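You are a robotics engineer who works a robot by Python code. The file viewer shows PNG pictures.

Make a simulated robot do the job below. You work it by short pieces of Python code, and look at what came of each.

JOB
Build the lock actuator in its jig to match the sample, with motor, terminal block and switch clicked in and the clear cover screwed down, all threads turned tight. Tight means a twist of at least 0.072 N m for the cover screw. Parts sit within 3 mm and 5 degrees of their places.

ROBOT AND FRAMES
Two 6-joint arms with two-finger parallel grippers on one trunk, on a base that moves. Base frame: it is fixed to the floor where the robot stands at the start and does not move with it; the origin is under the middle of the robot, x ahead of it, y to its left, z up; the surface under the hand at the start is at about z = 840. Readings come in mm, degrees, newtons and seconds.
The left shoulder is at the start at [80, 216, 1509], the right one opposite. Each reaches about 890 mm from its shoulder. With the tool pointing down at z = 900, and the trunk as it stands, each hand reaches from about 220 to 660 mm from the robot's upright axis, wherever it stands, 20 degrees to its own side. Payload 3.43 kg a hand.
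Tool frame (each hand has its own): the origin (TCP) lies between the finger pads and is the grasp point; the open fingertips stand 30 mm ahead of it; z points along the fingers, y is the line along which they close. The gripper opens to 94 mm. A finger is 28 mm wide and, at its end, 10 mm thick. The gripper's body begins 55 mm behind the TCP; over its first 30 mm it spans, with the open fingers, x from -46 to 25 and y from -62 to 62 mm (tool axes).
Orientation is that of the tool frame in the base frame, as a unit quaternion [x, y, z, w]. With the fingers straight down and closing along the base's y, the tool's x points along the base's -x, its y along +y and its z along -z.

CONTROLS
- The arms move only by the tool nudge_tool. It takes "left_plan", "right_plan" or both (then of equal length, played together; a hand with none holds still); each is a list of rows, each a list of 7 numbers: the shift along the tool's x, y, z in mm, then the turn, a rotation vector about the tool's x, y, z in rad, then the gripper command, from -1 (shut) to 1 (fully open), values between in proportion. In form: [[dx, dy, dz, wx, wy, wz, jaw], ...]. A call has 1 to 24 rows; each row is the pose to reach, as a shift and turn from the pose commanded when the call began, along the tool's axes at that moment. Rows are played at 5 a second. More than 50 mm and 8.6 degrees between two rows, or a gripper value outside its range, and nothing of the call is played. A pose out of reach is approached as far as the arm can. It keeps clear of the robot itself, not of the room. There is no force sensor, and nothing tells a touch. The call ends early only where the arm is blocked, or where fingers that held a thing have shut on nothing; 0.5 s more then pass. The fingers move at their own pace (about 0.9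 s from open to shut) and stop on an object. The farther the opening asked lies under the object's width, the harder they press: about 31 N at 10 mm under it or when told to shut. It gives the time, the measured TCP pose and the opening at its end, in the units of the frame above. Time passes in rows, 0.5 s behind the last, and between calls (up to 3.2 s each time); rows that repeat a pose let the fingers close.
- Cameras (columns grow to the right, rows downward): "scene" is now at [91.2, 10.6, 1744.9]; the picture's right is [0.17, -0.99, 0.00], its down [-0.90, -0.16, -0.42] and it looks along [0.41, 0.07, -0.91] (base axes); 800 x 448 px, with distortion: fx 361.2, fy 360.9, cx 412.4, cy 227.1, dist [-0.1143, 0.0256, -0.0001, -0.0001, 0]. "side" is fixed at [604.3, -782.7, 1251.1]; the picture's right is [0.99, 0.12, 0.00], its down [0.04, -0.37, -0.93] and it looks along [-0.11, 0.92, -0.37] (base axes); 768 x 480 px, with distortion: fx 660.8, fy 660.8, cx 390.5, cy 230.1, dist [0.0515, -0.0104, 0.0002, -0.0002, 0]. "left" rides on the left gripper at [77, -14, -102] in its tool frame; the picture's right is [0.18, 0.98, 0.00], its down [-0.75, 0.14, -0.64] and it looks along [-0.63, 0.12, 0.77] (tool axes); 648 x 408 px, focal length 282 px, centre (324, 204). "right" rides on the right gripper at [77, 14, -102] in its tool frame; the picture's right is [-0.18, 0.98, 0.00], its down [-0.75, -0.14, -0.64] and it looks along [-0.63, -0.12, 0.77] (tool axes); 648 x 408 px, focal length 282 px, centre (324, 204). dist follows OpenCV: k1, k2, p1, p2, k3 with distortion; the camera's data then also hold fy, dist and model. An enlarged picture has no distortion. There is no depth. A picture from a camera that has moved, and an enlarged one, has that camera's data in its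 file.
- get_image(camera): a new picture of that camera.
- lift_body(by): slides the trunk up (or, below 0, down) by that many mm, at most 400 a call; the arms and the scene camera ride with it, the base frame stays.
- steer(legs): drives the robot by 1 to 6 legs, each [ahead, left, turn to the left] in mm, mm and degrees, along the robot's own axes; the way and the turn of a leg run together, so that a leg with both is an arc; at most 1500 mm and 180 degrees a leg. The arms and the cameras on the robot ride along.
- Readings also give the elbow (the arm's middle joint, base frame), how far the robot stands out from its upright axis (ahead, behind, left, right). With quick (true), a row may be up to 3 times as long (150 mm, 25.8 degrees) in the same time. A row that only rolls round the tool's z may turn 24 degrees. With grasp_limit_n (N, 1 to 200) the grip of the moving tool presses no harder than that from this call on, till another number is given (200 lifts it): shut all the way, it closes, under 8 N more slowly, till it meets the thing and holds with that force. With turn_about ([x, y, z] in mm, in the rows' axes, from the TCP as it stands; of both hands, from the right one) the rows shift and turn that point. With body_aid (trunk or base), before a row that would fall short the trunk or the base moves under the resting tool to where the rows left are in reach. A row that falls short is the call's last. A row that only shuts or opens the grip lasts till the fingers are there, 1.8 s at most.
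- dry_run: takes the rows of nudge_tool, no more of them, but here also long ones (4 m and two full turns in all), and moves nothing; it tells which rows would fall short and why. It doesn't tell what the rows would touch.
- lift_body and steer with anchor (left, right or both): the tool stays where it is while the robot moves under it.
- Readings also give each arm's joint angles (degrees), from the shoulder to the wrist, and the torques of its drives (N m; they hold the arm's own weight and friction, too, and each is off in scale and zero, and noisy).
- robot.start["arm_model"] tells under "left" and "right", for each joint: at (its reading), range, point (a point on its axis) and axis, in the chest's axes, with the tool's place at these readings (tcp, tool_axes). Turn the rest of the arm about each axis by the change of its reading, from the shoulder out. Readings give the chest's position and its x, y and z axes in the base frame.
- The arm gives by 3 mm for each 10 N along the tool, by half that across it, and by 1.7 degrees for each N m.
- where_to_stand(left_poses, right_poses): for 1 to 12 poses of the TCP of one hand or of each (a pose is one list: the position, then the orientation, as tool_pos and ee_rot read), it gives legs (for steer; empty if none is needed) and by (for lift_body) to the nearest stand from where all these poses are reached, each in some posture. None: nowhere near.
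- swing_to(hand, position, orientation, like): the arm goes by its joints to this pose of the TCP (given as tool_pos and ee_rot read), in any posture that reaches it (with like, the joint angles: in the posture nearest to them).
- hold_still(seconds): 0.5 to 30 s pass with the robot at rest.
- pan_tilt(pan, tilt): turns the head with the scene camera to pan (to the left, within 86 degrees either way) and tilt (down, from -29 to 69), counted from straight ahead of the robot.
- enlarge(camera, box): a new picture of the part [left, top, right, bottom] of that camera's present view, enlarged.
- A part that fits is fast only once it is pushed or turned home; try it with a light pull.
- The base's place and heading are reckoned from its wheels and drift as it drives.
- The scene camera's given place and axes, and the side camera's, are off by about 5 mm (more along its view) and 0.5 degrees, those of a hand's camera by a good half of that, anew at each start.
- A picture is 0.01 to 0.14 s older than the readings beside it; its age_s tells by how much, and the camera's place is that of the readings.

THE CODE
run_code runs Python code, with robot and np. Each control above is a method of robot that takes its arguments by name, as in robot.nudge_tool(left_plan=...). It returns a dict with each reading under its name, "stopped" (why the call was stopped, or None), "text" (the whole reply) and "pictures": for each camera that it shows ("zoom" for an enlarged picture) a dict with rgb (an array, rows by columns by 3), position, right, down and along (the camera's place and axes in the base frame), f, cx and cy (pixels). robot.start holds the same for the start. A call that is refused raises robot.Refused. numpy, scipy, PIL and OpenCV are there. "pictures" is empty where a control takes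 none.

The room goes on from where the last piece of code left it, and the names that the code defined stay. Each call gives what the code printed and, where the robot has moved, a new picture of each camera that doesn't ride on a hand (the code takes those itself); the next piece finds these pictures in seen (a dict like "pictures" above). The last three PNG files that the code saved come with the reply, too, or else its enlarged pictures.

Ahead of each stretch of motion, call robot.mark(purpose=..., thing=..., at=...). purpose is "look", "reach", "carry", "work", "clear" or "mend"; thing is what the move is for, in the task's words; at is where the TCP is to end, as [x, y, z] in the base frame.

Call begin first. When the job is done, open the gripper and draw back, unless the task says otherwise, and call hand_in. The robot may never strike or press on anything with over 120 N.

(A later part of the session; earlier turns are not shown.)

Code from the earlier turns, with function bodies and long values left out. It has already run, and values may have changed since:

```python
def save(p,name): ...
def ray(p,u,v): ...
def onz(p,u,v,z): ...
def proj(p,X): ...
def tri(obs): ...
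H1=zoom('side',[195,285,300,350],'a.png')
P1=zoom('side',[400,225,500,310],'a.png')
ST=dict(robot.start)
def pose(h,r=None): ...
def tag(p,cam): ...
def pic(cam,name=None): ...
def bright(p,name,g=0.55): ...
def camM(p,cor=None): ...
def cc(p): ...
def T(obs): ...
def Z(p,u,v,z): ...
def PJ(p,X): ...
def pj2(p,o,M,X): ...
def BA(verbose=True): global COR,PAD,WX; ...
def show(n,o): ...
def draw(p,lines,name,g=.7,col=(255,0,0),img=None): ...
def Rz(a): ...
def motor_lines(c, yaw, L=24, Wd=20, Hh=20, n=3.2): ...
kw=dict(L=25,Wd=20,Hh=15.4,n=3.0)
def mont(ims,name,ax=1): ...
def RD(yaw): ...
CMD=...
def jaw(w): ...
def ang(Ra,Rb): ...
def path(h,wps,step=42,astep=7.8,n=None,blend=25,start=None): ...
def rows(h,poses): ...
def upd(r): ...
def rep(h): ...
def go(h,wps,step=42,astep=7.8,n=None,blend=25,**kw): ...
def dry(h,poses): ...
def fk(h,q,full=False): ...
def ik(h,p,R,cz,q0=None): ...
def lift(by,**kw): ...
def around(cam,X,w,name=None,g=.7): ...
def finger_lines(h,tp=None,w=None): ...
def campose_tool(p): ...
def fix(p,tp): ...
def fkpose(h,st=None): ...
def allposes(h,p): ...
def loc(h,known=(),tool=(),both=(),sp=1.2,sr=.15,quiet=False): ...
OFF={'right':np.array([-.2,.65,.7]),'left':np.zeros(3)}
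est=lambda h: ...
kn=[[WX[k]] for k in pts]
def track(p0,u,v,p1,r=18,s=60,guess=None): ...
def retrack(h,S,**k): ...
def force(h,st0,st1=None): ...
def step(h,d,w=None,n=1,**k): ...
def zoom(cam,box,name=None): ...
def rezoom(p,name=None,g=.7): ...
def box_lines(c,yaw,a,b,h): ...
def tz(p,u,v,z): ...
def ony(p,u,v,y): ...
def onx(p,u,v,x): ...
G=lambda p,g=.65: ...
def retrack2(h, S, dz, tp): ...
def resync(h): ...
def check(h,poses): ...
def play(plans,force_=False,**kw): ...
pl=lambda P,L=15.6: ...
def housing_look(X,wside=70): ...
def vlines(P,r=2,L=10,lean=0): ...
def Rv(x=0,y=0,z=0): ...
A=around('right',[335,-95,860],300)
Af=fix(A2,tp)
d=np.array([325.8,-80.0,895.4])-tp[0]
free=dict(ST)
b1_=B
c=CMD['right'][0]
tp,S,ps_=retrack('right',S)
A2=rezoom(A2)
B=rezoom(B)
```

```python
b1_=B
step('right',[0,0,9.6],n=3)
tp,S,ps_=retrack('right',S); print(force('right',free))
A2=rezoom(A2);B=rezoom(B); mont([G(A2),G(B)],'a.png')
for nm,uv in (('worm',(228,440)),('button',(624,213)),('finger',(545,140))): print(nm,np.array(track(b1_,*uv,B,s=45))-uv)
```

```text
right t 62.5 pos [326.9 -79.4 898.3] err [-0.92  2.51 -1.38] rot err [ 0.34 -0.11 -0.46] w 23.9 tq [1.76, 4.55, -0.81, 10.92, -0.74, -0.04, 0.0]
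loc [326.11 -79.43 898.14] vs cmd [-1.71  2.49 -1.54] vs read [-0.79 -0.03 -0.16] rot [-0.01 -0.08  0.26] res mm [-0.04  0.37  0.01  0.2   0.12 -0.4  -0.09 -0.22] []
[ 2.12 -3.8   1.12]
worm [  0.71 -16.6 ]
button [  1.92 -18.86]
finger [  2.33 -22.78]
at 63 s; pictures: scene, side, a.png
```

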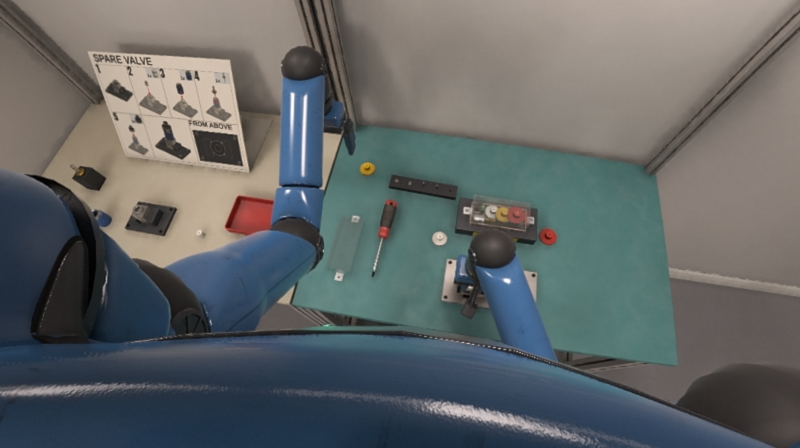

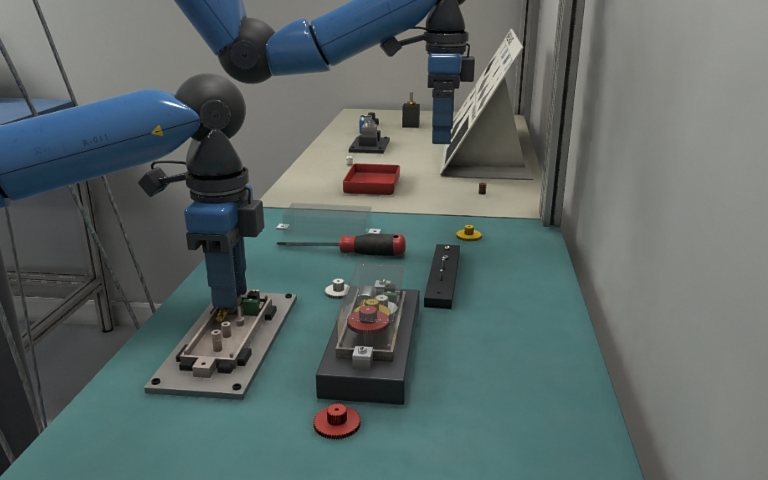

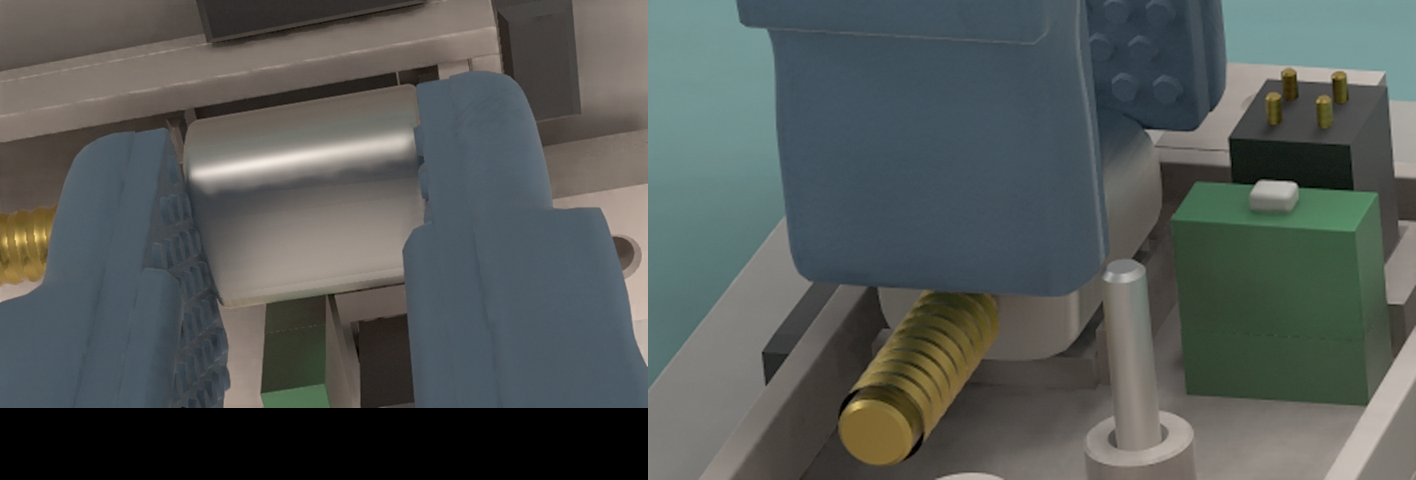

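```python
robot.mark(purpose='clear',thing='motor',at=[327,-80,925])
c=CMD['right'][0]+[0,0,-3.8]
play({'right':[[c,RD(0),0],[c,RD(0),32]]},quiet=True)
P2=rezoom(P1); Sk2=around('scene',[590,100,860],110)
rk=[[WX[k]] for k in ('pin1','pin2','scr1','scr2','rkNL','rkFL','rkFR','rkNR','yg')]
draw(P2,rk,'a.png'); draw(Sk2,rk,'b.png');
```

```text
at 64 s; pictures: scene, side, a.png, b.png
```

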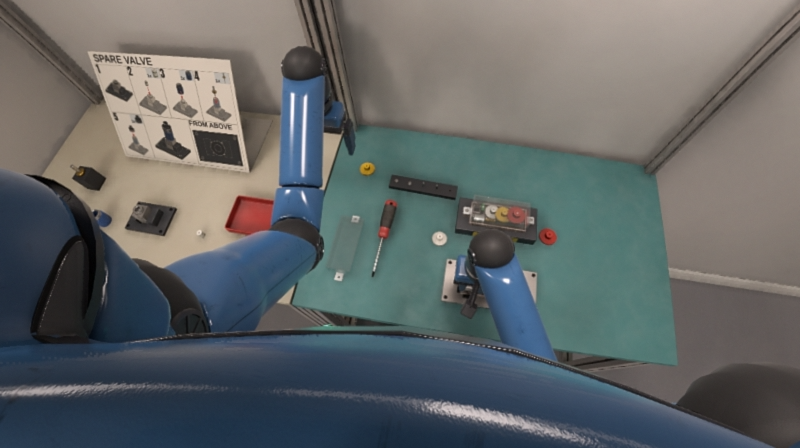

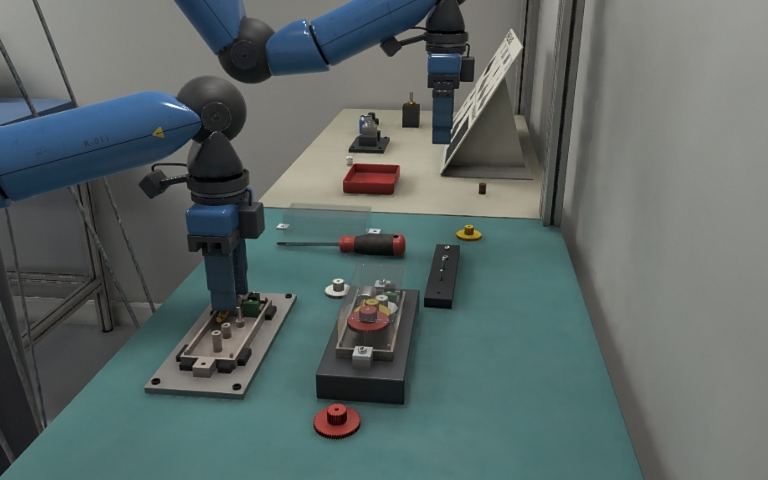

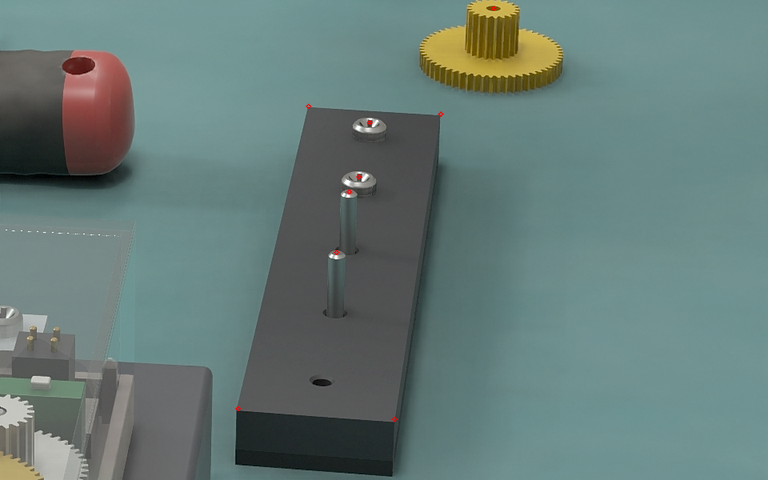

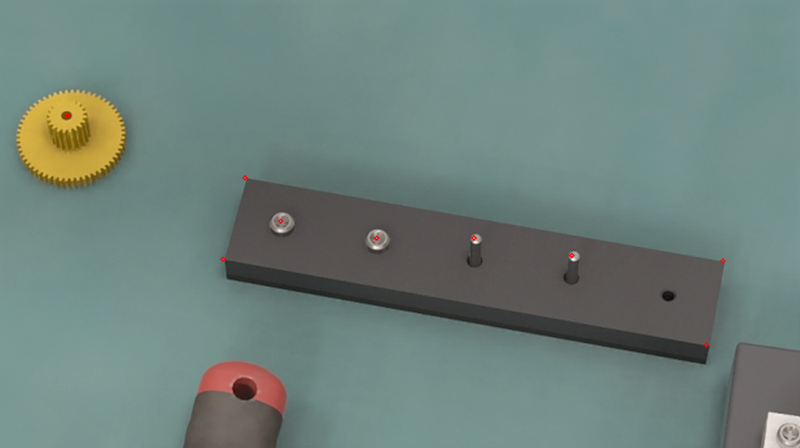

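```python
for k in ('pin1','pin2','scr1','scr2','rkNL','rkFL','rkFR','rkNR'): WX[k]=WX[k]+[-.1,-.8,0]
def to_pin(pin,rise=30):
    global A,B
    c=CMD['right'][0]; OFF['right']=np.array([1.5,1.2,.7])
    robot.mark(purpose='reach',thing='gear pin',at=[float(pin[0]),float(pin[1]),888.5])
    go('right',[(c+[0,0,rise],RD(0),None),([440,-12,960],None,18),([pin[0]-8,pin[1],945],None,18),([pin[0]-1.5,pin[1]-1.2,922],None,18),(np.array([pin[0],pin[1],901])-OFF['right'],None,18)],step=38,blend=22)
    A=around('right',pin+[0,0,-6],108); B=around('side',pin+[0,0,0],80)
    mont([draw(fix(A,est('right')),pl(pin),None),draw(B,finger_lines('right',est('right'))+pl(pin),None)],'a.png')
pin=WX['pin2']; to_pin(pin)
Hs=rezoom(H1); draw(Hs,kn+motor_lines(np.array([326.8,-79.6,860.8]),90,**kw),'c.png');
```

```text
right t 66.3 pos [580.4  35.2 901.2] err [-0.    1.29  0.9 ] rot err [ 0.11 -0.23  0.11] w 18.8 tq [1.6, 16.68, -0.55, 9.35, 0.1, -0.07, 0.17]
at 66 s; pictures: scene, side, a.png, c.png
```

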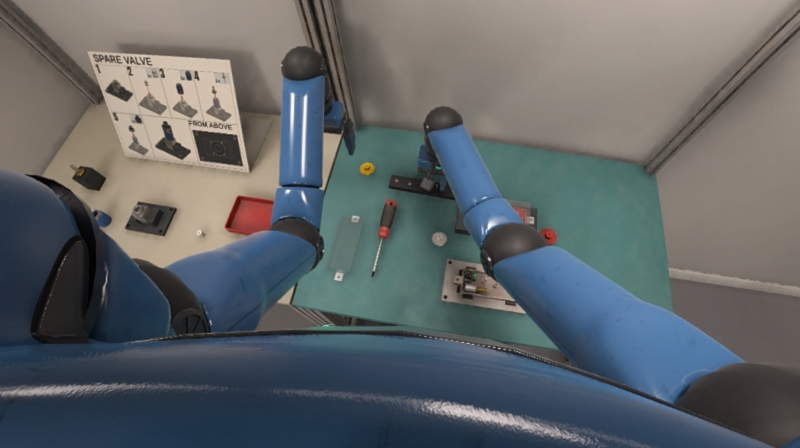

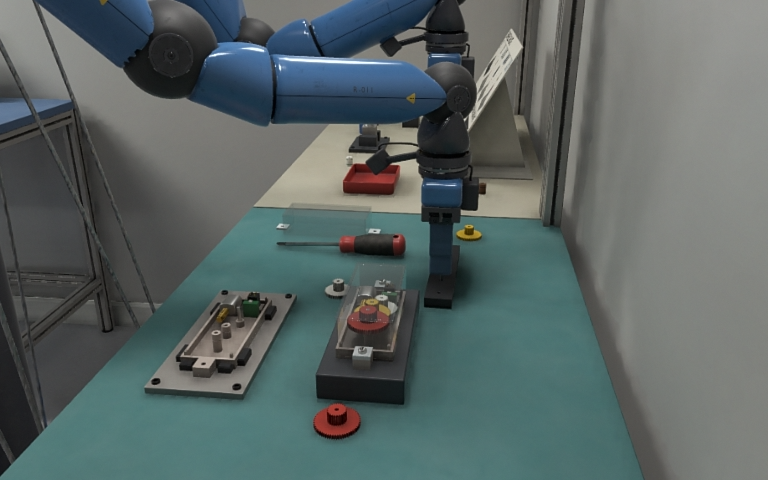

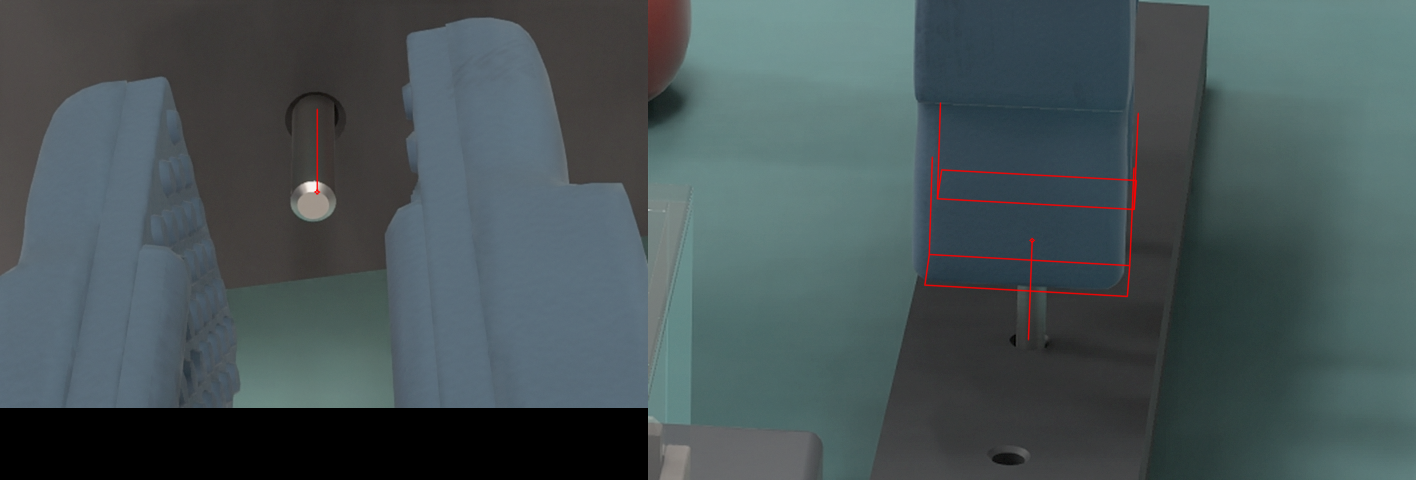

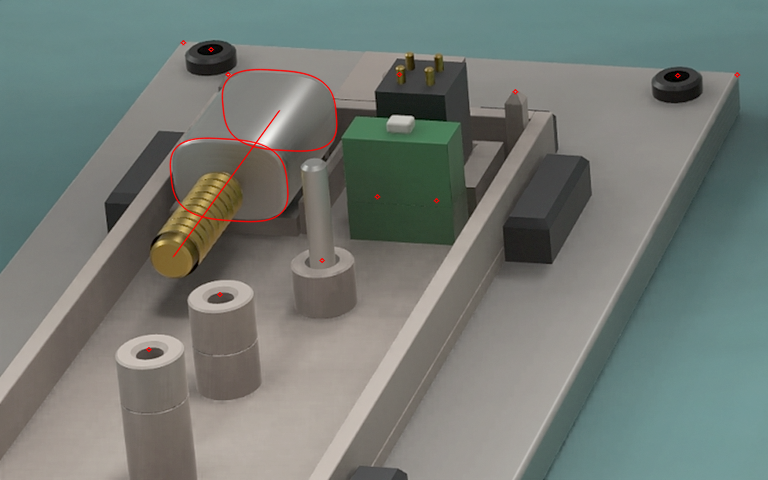

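```python
def take_pin(pin,uv,bs):
    global A,B,A2,tp
    tp=loc('right',[(A,*uv,pin)],sp=.8)
    OFF['right']=.7*(tp[0]-CMD['right'][0])+.3*np.array([1,1.2,.7])
    g=np.array([pin[0],pin[1],888.7])-OFF['right']
    play({'right':[[g+[0,0,7],RD(0),16],[g,RD(0),14],[g,RD(0),0]]})
    assert 1.5<ST['right_width']<4.5
    robot.mark(purpose='carry',thing='gear pin',at=[float(bs[0]),float(bs[1]),float(bs[2]+37.5)])
    OFF['right']=np.array([-.4,1.6,.2]); c=CMD['right'][0]
    tg=bs+[0,0,50.5]-OFF['right']
    ps=[[c+[0,0,7],RD(0),0],[c+[0,0,18],RD(0),0]]
    ps+=path('right',[([c[0],c[1],948],None,None),([440,-8,950],None,None),([tg[0],tg[1],946],None,None),(tg,None,None)],step=38,blend=20,start=ps[-1])
    play({'right':ps})
    A=around('right',[345,-125,865],320); B=around('side',bs+[0,0,7],50)
    draw(fix(A,est('right')),kn+[[WX['btn']],[WX['bp1']],[WX['bp2']]],'a.png');draw(B,kn+vlines(bs+[0,0,5],3.5),'b.png',.6)
bs=WX['b2']; take_pin(pin,(313,204),bs)
```

```text
loc [580.46  35.61 901.19] vs cmd [0.06 1.7  0.89] vs read [ 0.06  0.41 -0.01] rot [ 0.12 -0.23  0.11] res mm [ 0.02 -0.  ] []
right t 67.4 pos [582.6  35.1 889. ] err [1.04 1.54 1.13] rot err [ 0.11 -0.11  0.11] w 2.5 tq [1.61, 16.42, -0.86, 8.7, 0.1, 0.13, 0.11]
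right t 70.6 pos [ 342.6 -138.4  916.3] err [0.31 0.43 0.2 ] rot err [ 0.11 -0.11  0.11] w 2.5 tq [1.07, 4.64, -0.56, 10.15, 0.02, -0.01, 0.15]
at 71 s; pictures: scene, side, a.png, b.png
```

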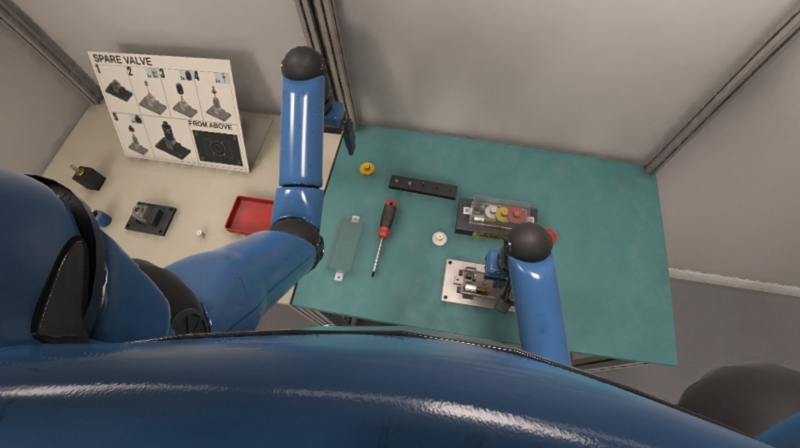

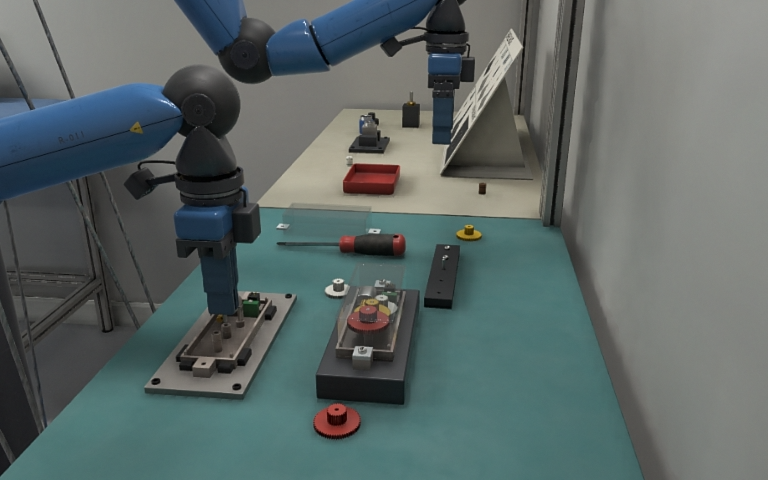

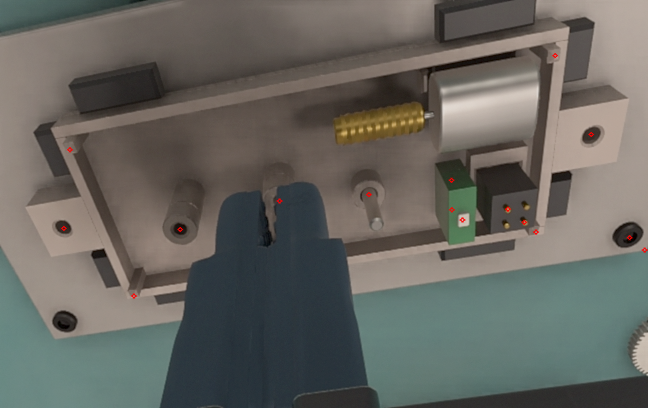

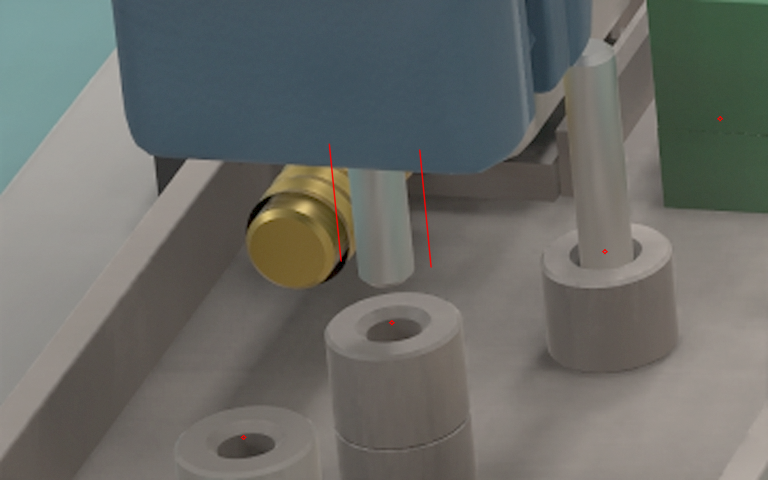

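```python
SH=dict(known=[(A,179.5,229.5,WX['b3']),(A,592,134.5,WX['earL']),(A,62,228,WX['earR']),(A,463.5,220,WX['btn']),(A,69,149,WX['postNR'])])
def put_pin(SH,uvp,uvh,press=4):
    global tp,S,free,b1_
    tp=loc('right',**SH); yp=(tp[0]+tp[1]@[0,0,45])[1]
    pb=ony(B,*uvp,yp); hole=ony(B,*uvh,bs[1]); d=hole-pb; print('pin bottom',pb,'hole',hole)
    assert abs(d[:2]).max()<2.5
    free=dict(ST); c=CMD['right'][0]+[d[0],d[1],0]
    play({'right':[[c+[0,0,z],RD(0),0] for z in (d[2]*.45,d[2]-.2,d[2]-2.5,d[2]-5)]})
    z0=tp[0][2]; tp,S,_=retrack2('right',SH,np.array([d[0],d[1],d[2]-4]),tp); f=force('right',free); print(f)
    depth=hole[2]-(pb[2]+tp[0][2]-z0); print('depth',depth)
    if depth>2.6:
        robot.mark(purpose='work',thing='gear pin',at=[float(bs[0]),float(bs[1]),float(bs[2]+37.5)])
        step('right',[0,0,depth-8-press],n=3)
        tp,S,_=retrack2('right',S,np.array([0,0,depth-8]),tp); print(force('right',free),'depth',hole[2]-(pb[2]+tp[0][2]-z0))
    b1_=rezoom(B,'a.png',.6)
put_pin(SH,(386,277),(394,323))
```

```text
loc [ 342.08 -137.55  915.5 ] vs cmd [-0.21  1.28 -0.6 ] vs read [-0.52  0.85 -0.8 ] rot [ 0.15 -0.1   0.15] res mm [ 0.05 -0.05  0.06 -0.02  0.11  0.01 -0.11  0.02 -0.1   0.01] []
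pin bottom [ 341.91 -137.43  869.79] hole [ 342.1  -137.23  865.74]
right t 71.7 pos [ 340.9 -137.4  907.4] err [-1.58  1.23  0.34] rot err [ 0.11 -0.23  0.11] w 2.5 tq [1.06, 3.79, -0.93, 9.53, -0.02, -0.11, 0.2]
loc [ 341.98 -137.4   906.99] vs cmd [-0.51  1.23 -0.06] vs read [ 1.08 -0.   -0.41] rot [ 0.17 -0.22  0.13] res mm [ 0.06 -0.16  0.09 -0.05  0.07 -0.07 -0.15  0.13 -0.07  0.18] []
[-0.44 -0.31 -1.78]
depth 4.464643512100793
right t 72.5 pos [ 340.7 -136.7  904.7] err [-1.78  1.93  5.18] rot err [ 0.11 -0.46  0.  ] w 2.5 tq [0.42, 3.11, -0.53, 5.95, 0.19, 0.28, 0.14]
loc [ 341.96 -137.28  903.43] vs cmd [-0.52  1.35  3.91] vs read [ 1.26 -0.58 -1.27] rot [ 0.11 -0.44  0.09] res mm [ 0.16 -0.16  0.07 -0.13  0.05 -0.05 -0.22  0.14 -0.1   0.23] []
[  1.46   1.49 -13.05] depth 8.026118956106302
at 73 s; pictures: scene, side, a.png
```

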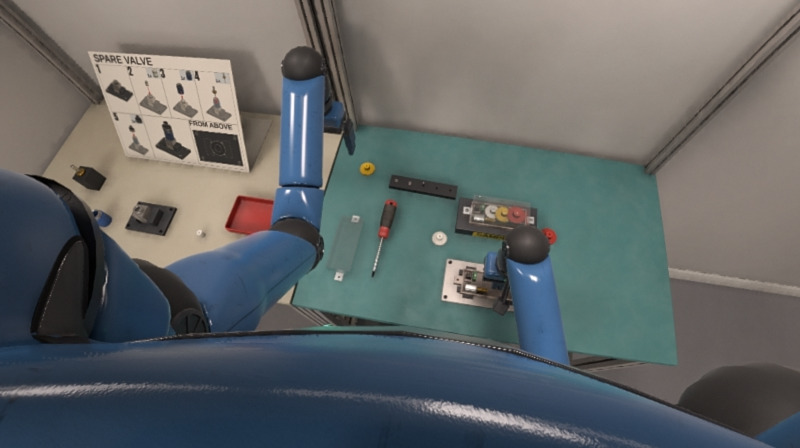

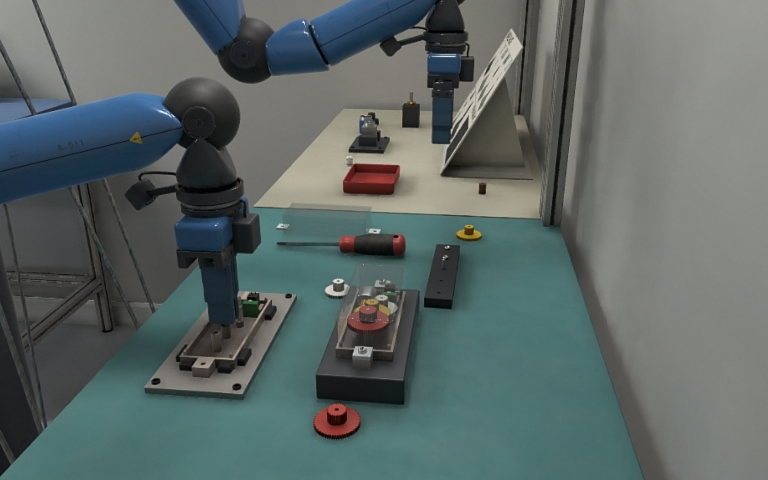

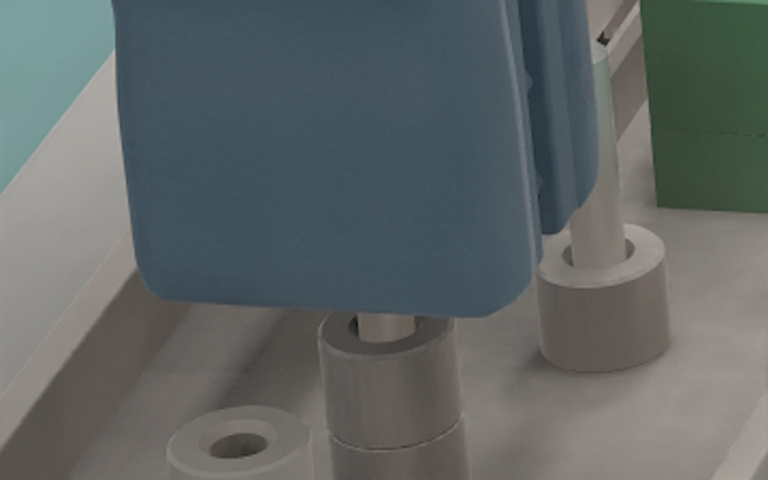

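```python
step('right',[0,0,5.6],n=2)
tp,S,ps_=retrack('right',S); print(force('right',free))
b2_=rezoom(B,'a.png',.6); print('housing shift px',np.array(track(b1_,238,438,b2_))-[238,438])
```

```text
right t 73.2 pos [ 342.6 -137.8  905.3] err [0.12 0.83 0.18] rot err [ 0.11 -0.23  0.  ] w 2.5 tq [0.85, 4.92, -1.19, 9.96, 0.13, 0.04, 0.13]
loc [ 342.22 -137.31  904.75] vs cmd [-0.27  1.32 -0.37] vs read [-0.38  0.49 -0.55] rot [ 0.15 -0.2   0.04] res mm [ 0.15 -0.19  0.1  -0.06  0.02 -0.06 -0.16  0.09 -0.1   0.21] []
[ 0.15  0.65 -0.51]
housing shift px [ 6.42 -0.16]
at 73 s; pictures: scene, side, a.png
```

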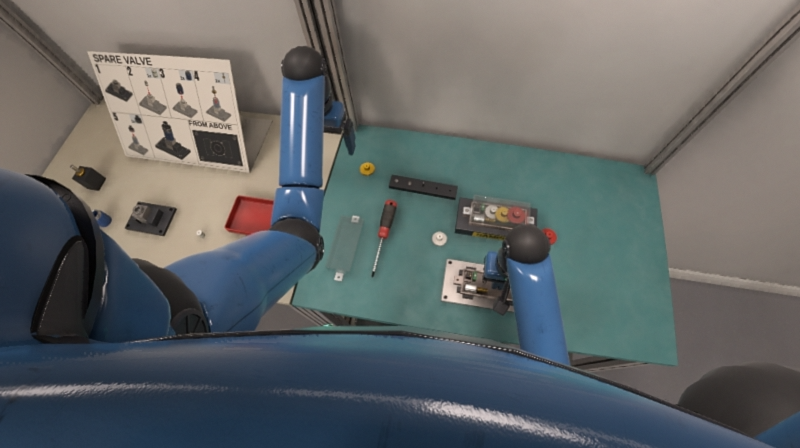

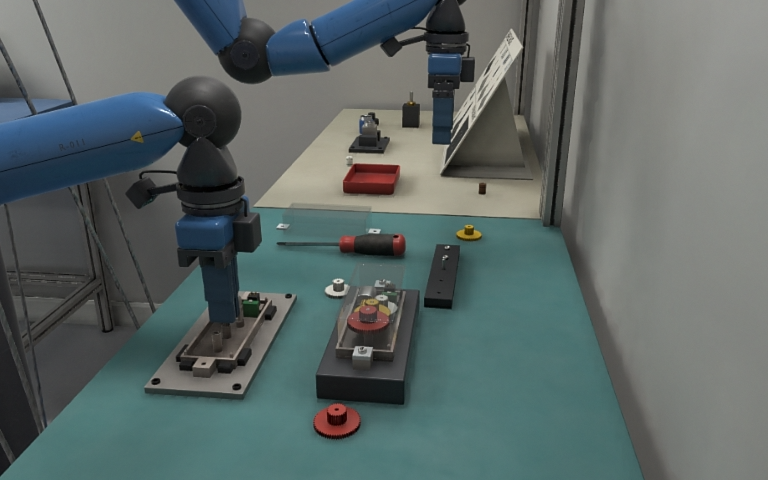

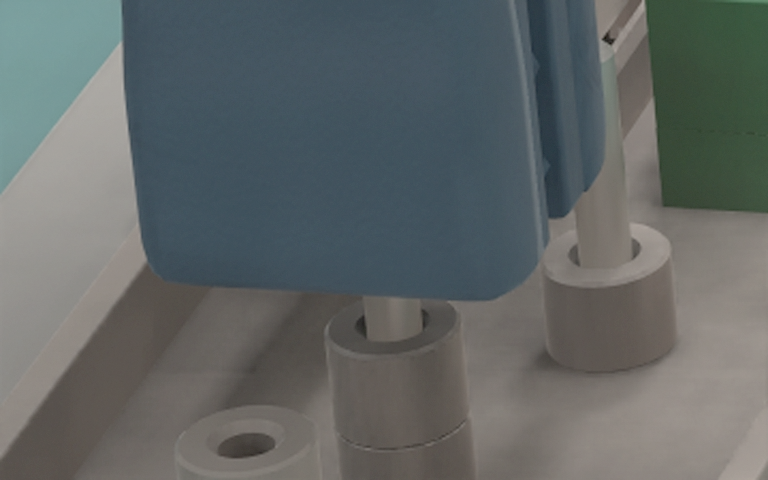

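```python
robot.mark(purpose='clear',thing='gear pin',at=[342,-138,935])
c=CMD['right'][0]+[0,0,-2.2]
play({'right':[[c,RD(0),0],[c,RD(0),15]]},quiet=True)
pin=WX['pin1']; to_pin(pin)
```

```text
right t 77.0 pos [579.4  70.7 904.3] err [-2.48  0.8   4.  ] rot err [-0.11 -0.34  0.11] w 18.4 tq [1.21, 17.21, -1.25, 9.36, 0.09, 0.0, 0.15]
at 77 s; pictures: scene, side, a.png
```

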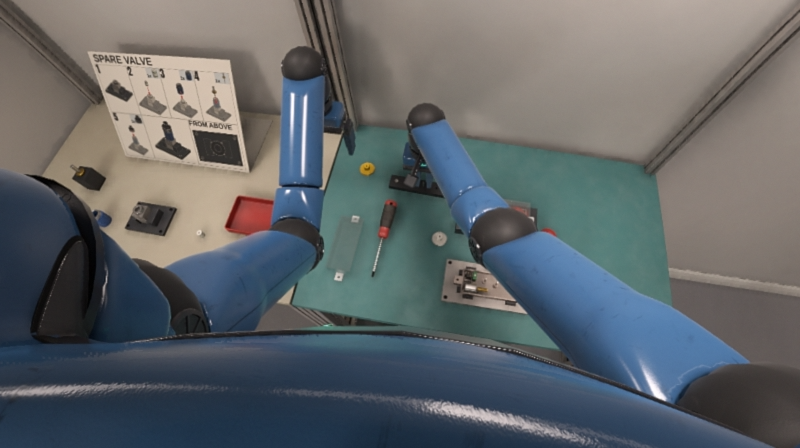

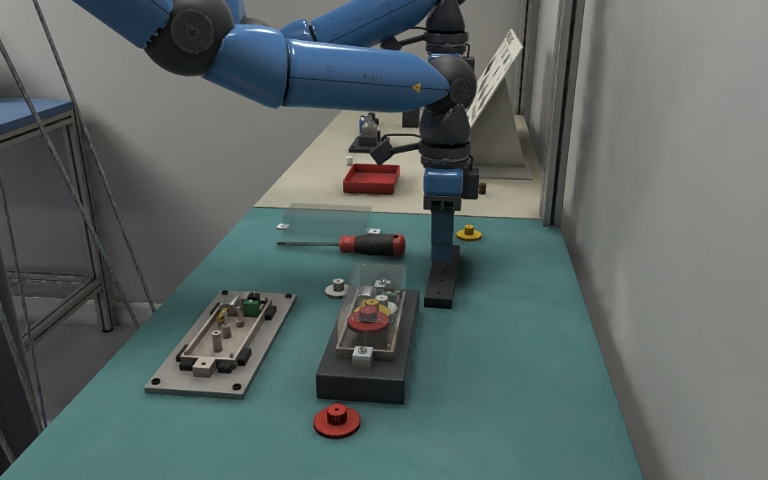

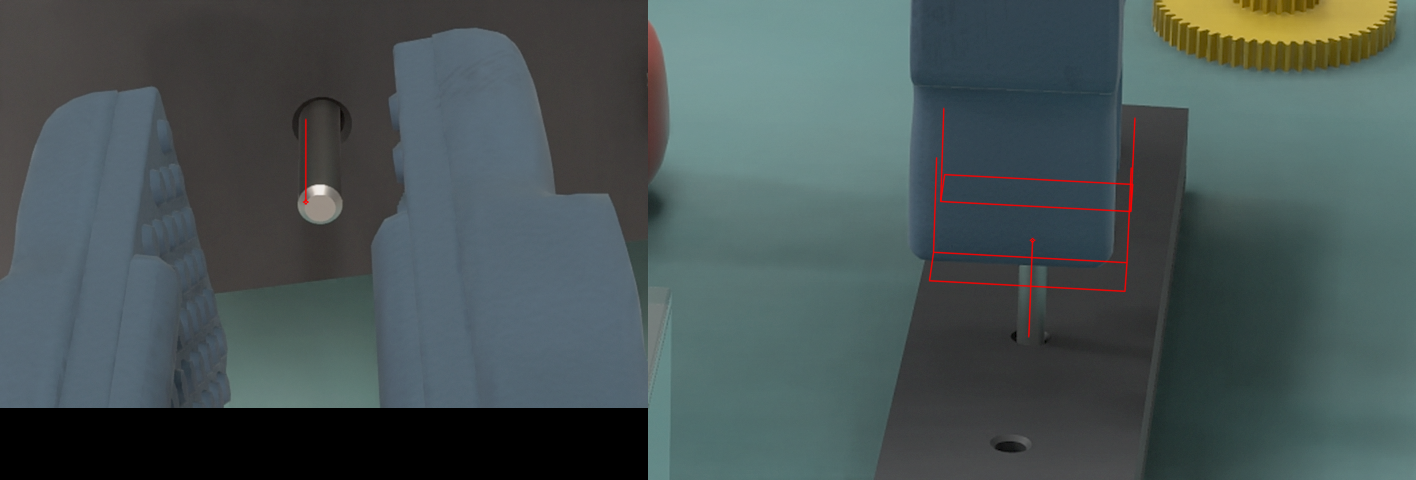

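```python
tp=loc('right',[(A,320,207,pin)],sp=.8)
OFF['right']=np.array([-1.0,.3,2.8])
g=np.array([pin[0],pin[1],888.7])-OFF['right']
play({'right':[[g+[0,0,8],RD(0),16],[g+[0,0,2],RD(0),14],[g,RD(0),14]]})
A=around('right',pin+[0,0,-6],108); B=around('side',pin+[0,0,0],80)
mont([draw(fix(A,est('right')),pl(pin),None),draw(B,finger_lines('right',est('right'))+pl(pin),None)],'a.png')
```

```text
loc [580.14  70.39 904.73] vs cmd [-1.74  0.49  4.43] vs read [ 0.74 -0.31  0.43] rot [-0.12 -0.36  0.11] res mm [-0.01  0.05] []
right t 78.0 pos [583.5  71.  887.6] err [-0.88  0.2   1.7 ] rot err [-0.11 -0.34  0.11] w 13.4 tq [1.2, 17.56, -0.72, 9.61, 0.13, 0.0, 0.09]
at 78 s; pictures: scene, side, a.png
```

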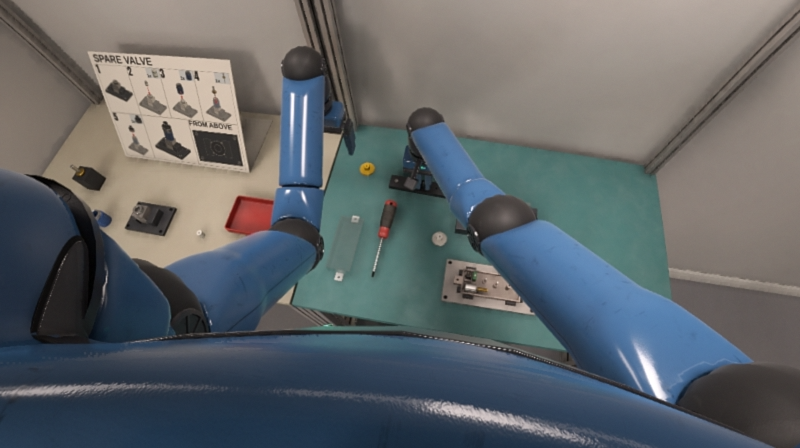

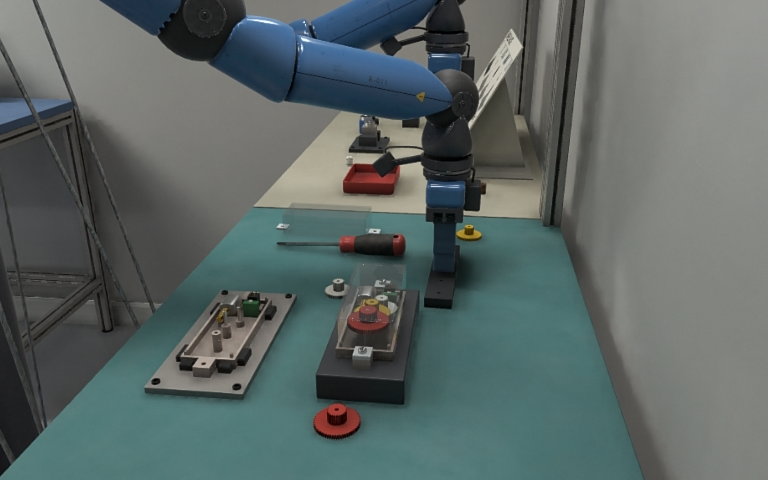

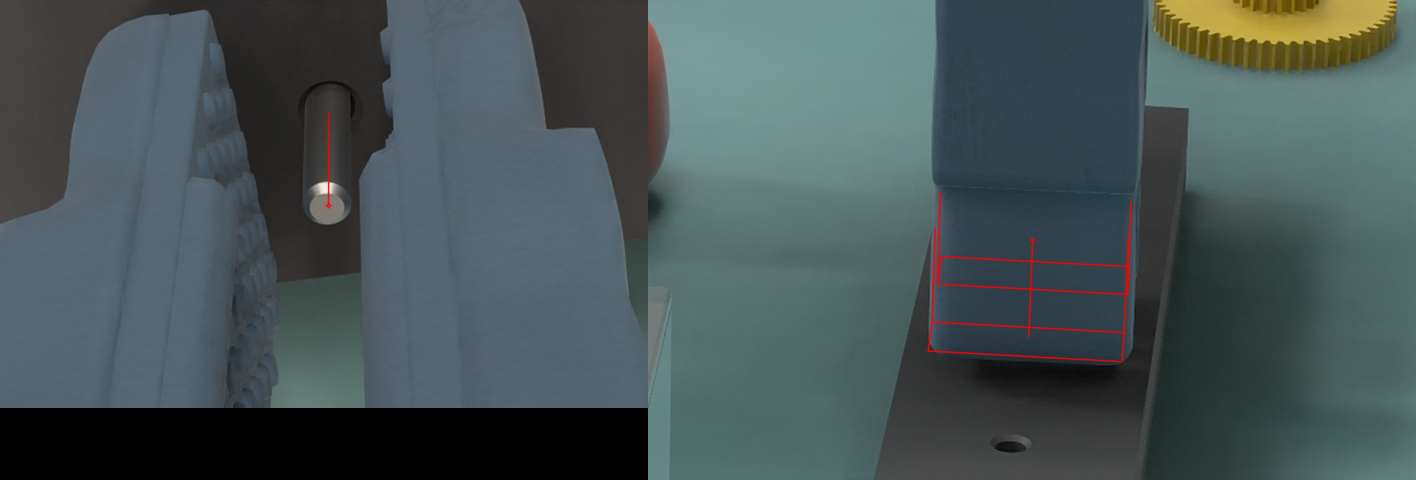

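```python
bs=WX['b3']; c=CMD['right'][0]
play({'right':[[c,RD(0),0]]})
assert 1.5<ST['right_width']<4.5
robot.mark(purpose='carry',thing='gear pin',at=[float(bs[0]),float(bs[1]),float(bs[2]+37.5)])
OFF['right']=np.array([-.3,1.3,-.2]); tg=bs+[0.5,0,50.5]-OFF['right']
ps=[[c+[0,0,7],RD(0),0],[c+[0,0,18],RD(0),0]]
ps+=path('right',[([c[0],c[1],948],None,None),([440,-8,952],None,None),([tg[0],tg[1],950],None,None),(tg,None,None)],step=38,blend=20,start=ps[-1])
play({'right':ps})
A=around('right',[345,-140,865],340); B=around('side',bs+[0,0,7],50)
draw(fix(A,est('right')),kn+[[WX['btn']],[WX['bp1']],[WX['bp2']]],'a.png');draw(B,kn+vlines(bs+[0,0,5],3.5),'b.png',.6);
```

```text
right t 78.8 pos [584.   71.2 887.4] err [-0.38  0.4   1.5 ] rot err [-0.11 -0.34  0.11] w 2.5 tq [0.86, 18.03, -1.21, 9.45, 0.17, -0.06, 0.08]
right t 82.3 pos [ 340.  -165.5  922. ] err [-2.62  2.01 -1.47] rot err [-0.11 -0.34  0.11] w 2.5 tq [1.7, 4.0, -0.94, 8.98, 0.15, 0.14, 0.11]
at 82 s; pictures: scene, side, a.png, b.png
```

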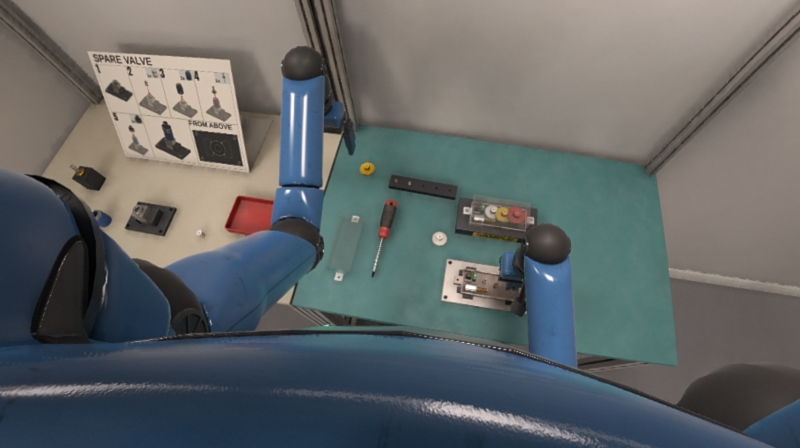

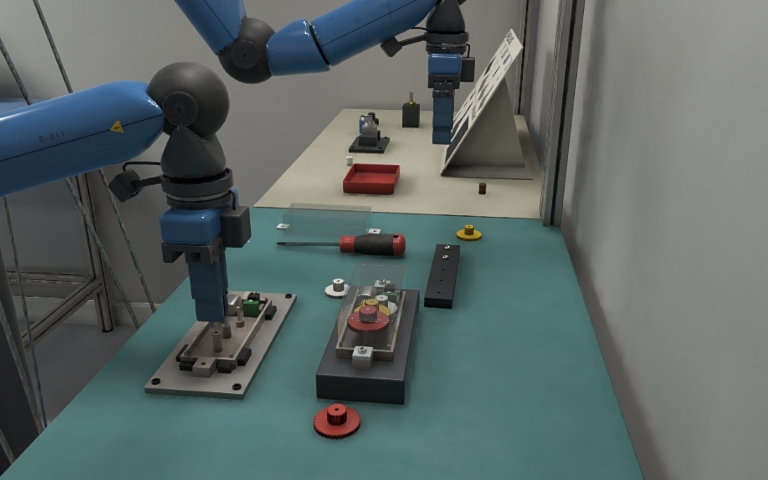

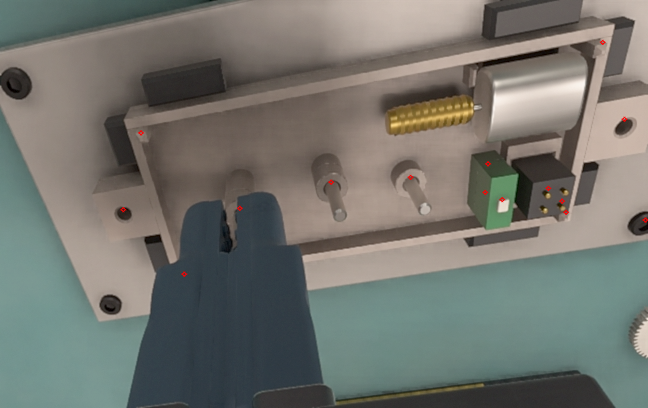

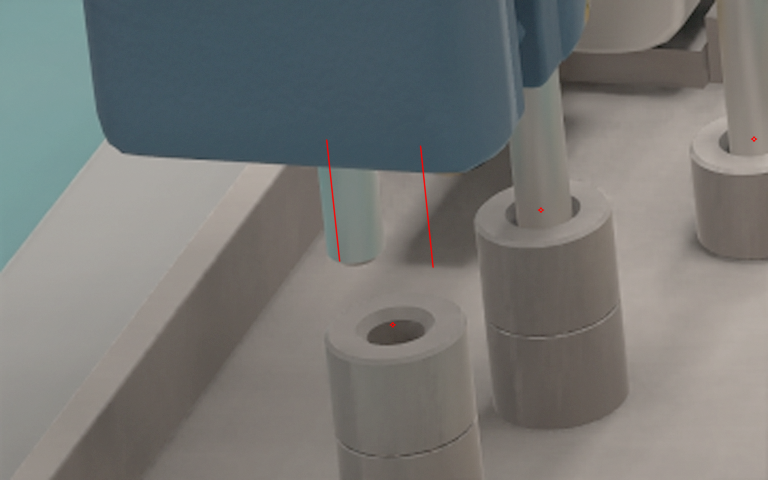

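```python
SH=dict(known=[(A,626,127,WX['earL']),(A,123,213.5,WX['earR']),(A,503,206,WX['btn']),(A,141,137,WX['postNR']),(A,549,194.5,WX['bp1'])])
tp=loc('right',**SH); yp=(tp[0]+tp[1]@[0,0,45])[1]; pb=ony(B,354.5,254,yp); hole=ony(B,395.5,326,bs[1]); d=hole-pb+[0,0,1.3]; print(pb,hole)
step('right',d*[.85,.85,1],n=2)
tp,SH,ps_=retrack2('right',SH,d,tp); B0=B; B=rezoom(B0)
sh=np.array(track(B0,110,140,B,s=70))-[110,140]; print(sh)
draw(B,vlines(hole,3.5)+[[ony(B,354.5+sh[0],254+sh[1],tp[0][1])]],'b.png',.6); print(ony(B,354.5+sh[0],254+sh[1],tp[0][1]))
```

```text
loc [ 340.91 -166.03  921.8 ] vs cmd [-1.7   1.48 -1.68] vs read [ 0.91 -0.53 -0.2 ] rot [-0.17 -0.33  0.26] res mm [-0.03 -0.28 -0.   -0.03 -0.06 -0.03  0.04  0.13  0.04  0.2 ] []
[ 339.5  -166.16  878.4 ] [ 342.05 -166.21  872.65]
right t 83.0 pos [ 343.8 -166.3  919.6] err [-0.98  1.25  0.57] rot err [-0.11 -0.23  0.11] w 2.5 tq [0.96, 4.56, -0.89, 9.73, 0.08, 0.13, 0.12]
loc [ 343.94 -165.84  917.95] vs cmd [-0.84  1.71 -1.08] vs read [ 0.14  0.46 -1.65] rot [-0.15 -0.21  0.23] res mm [ 0.   -0.26 -0.01 -0.   -0.1  -0.05  0.1   0.06  0.02  0.2 ] []
[49.21 50.59]
[ 342.68 -165.84  874.26]
at 83 s; pictures: scene, side, b.png
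```

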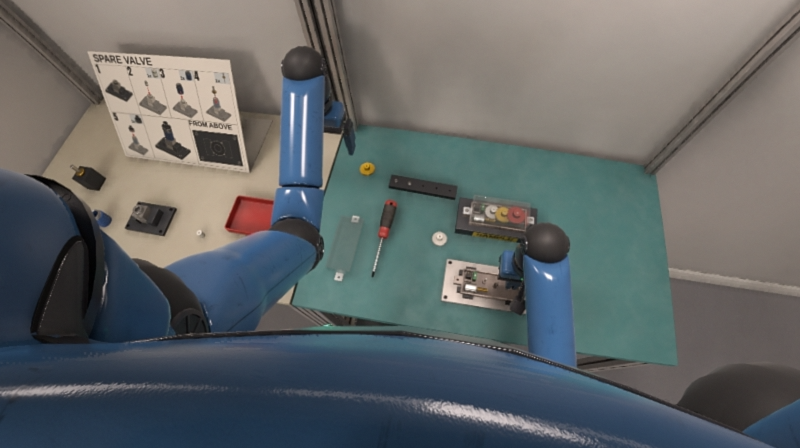

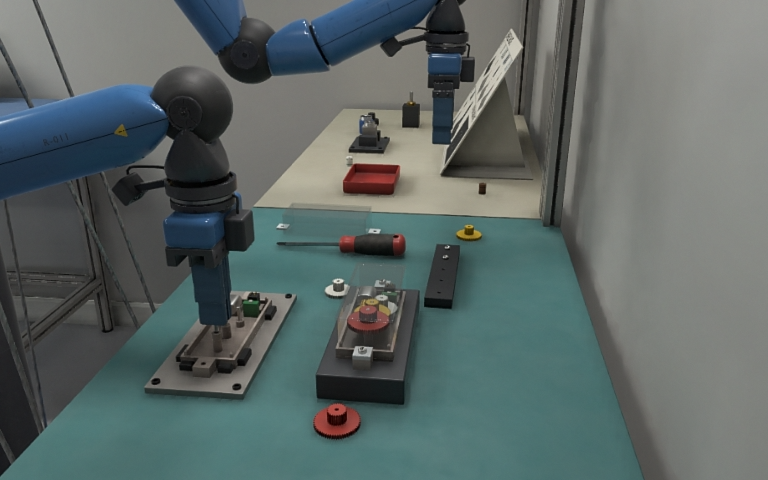

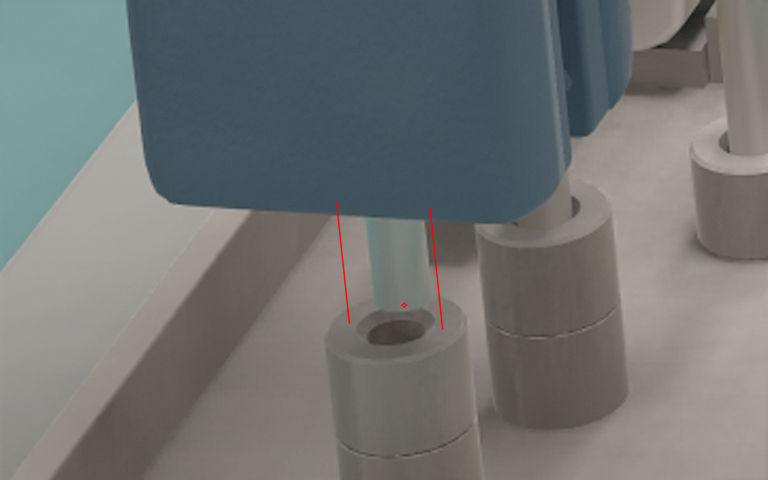

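```python
robot.mark(purpose='work',thing='gear pin',at=[343,-166.2,908.5])
free=dict(ST); c=CMD['right'][0]+[-.5,-.25,0]; z0=tp[0][2]
play({'right':[[c+[0,0,z],RD(0),0] for z in (-1.2,-3,-5.5,-8.5,-11.8)]})
tp,SH,ps_=retrack2('right',SH,np.array([-.5,-.25,-9.5]),tp); print(force('right',free),'depth',872.65-(874.3+tp[0][2]-z0))
B=rezoom(B0,'a.png',.6)
Wg=around('side',WX['wg']-[0,0,8],50); draw(Wg,[[WX['wg']]],'b.png',1);
```

```text
right t 84.2 pos [ 343.2 -166.2  909. ] err [-1.08  1.6   1.77] rot err [-0.23 -0.23  0.  ] w 2.5 tq [1.07, 4.27, -1.17, 8.07, 0.12, 0.53, 0.12]
weak match 0.69 (635.0467552861038, 121.66620354677684)
loc [ 343.45 -165.87  908.24] vs cmd [-0.83  1.93  1.01] vs read [ 0.25  0.33 -0.76] rot [-0.23 -0.19  0.26] res mm [ 0.16 -0.84 -0.   -0.02 -0.17  0.02  0.12  0.12 -0.09  0.19] []
[ 1.98  0.5  -6.04] depth 8.05833140444929
at 84 s; pictures: scene, side, a.png, b.png
```

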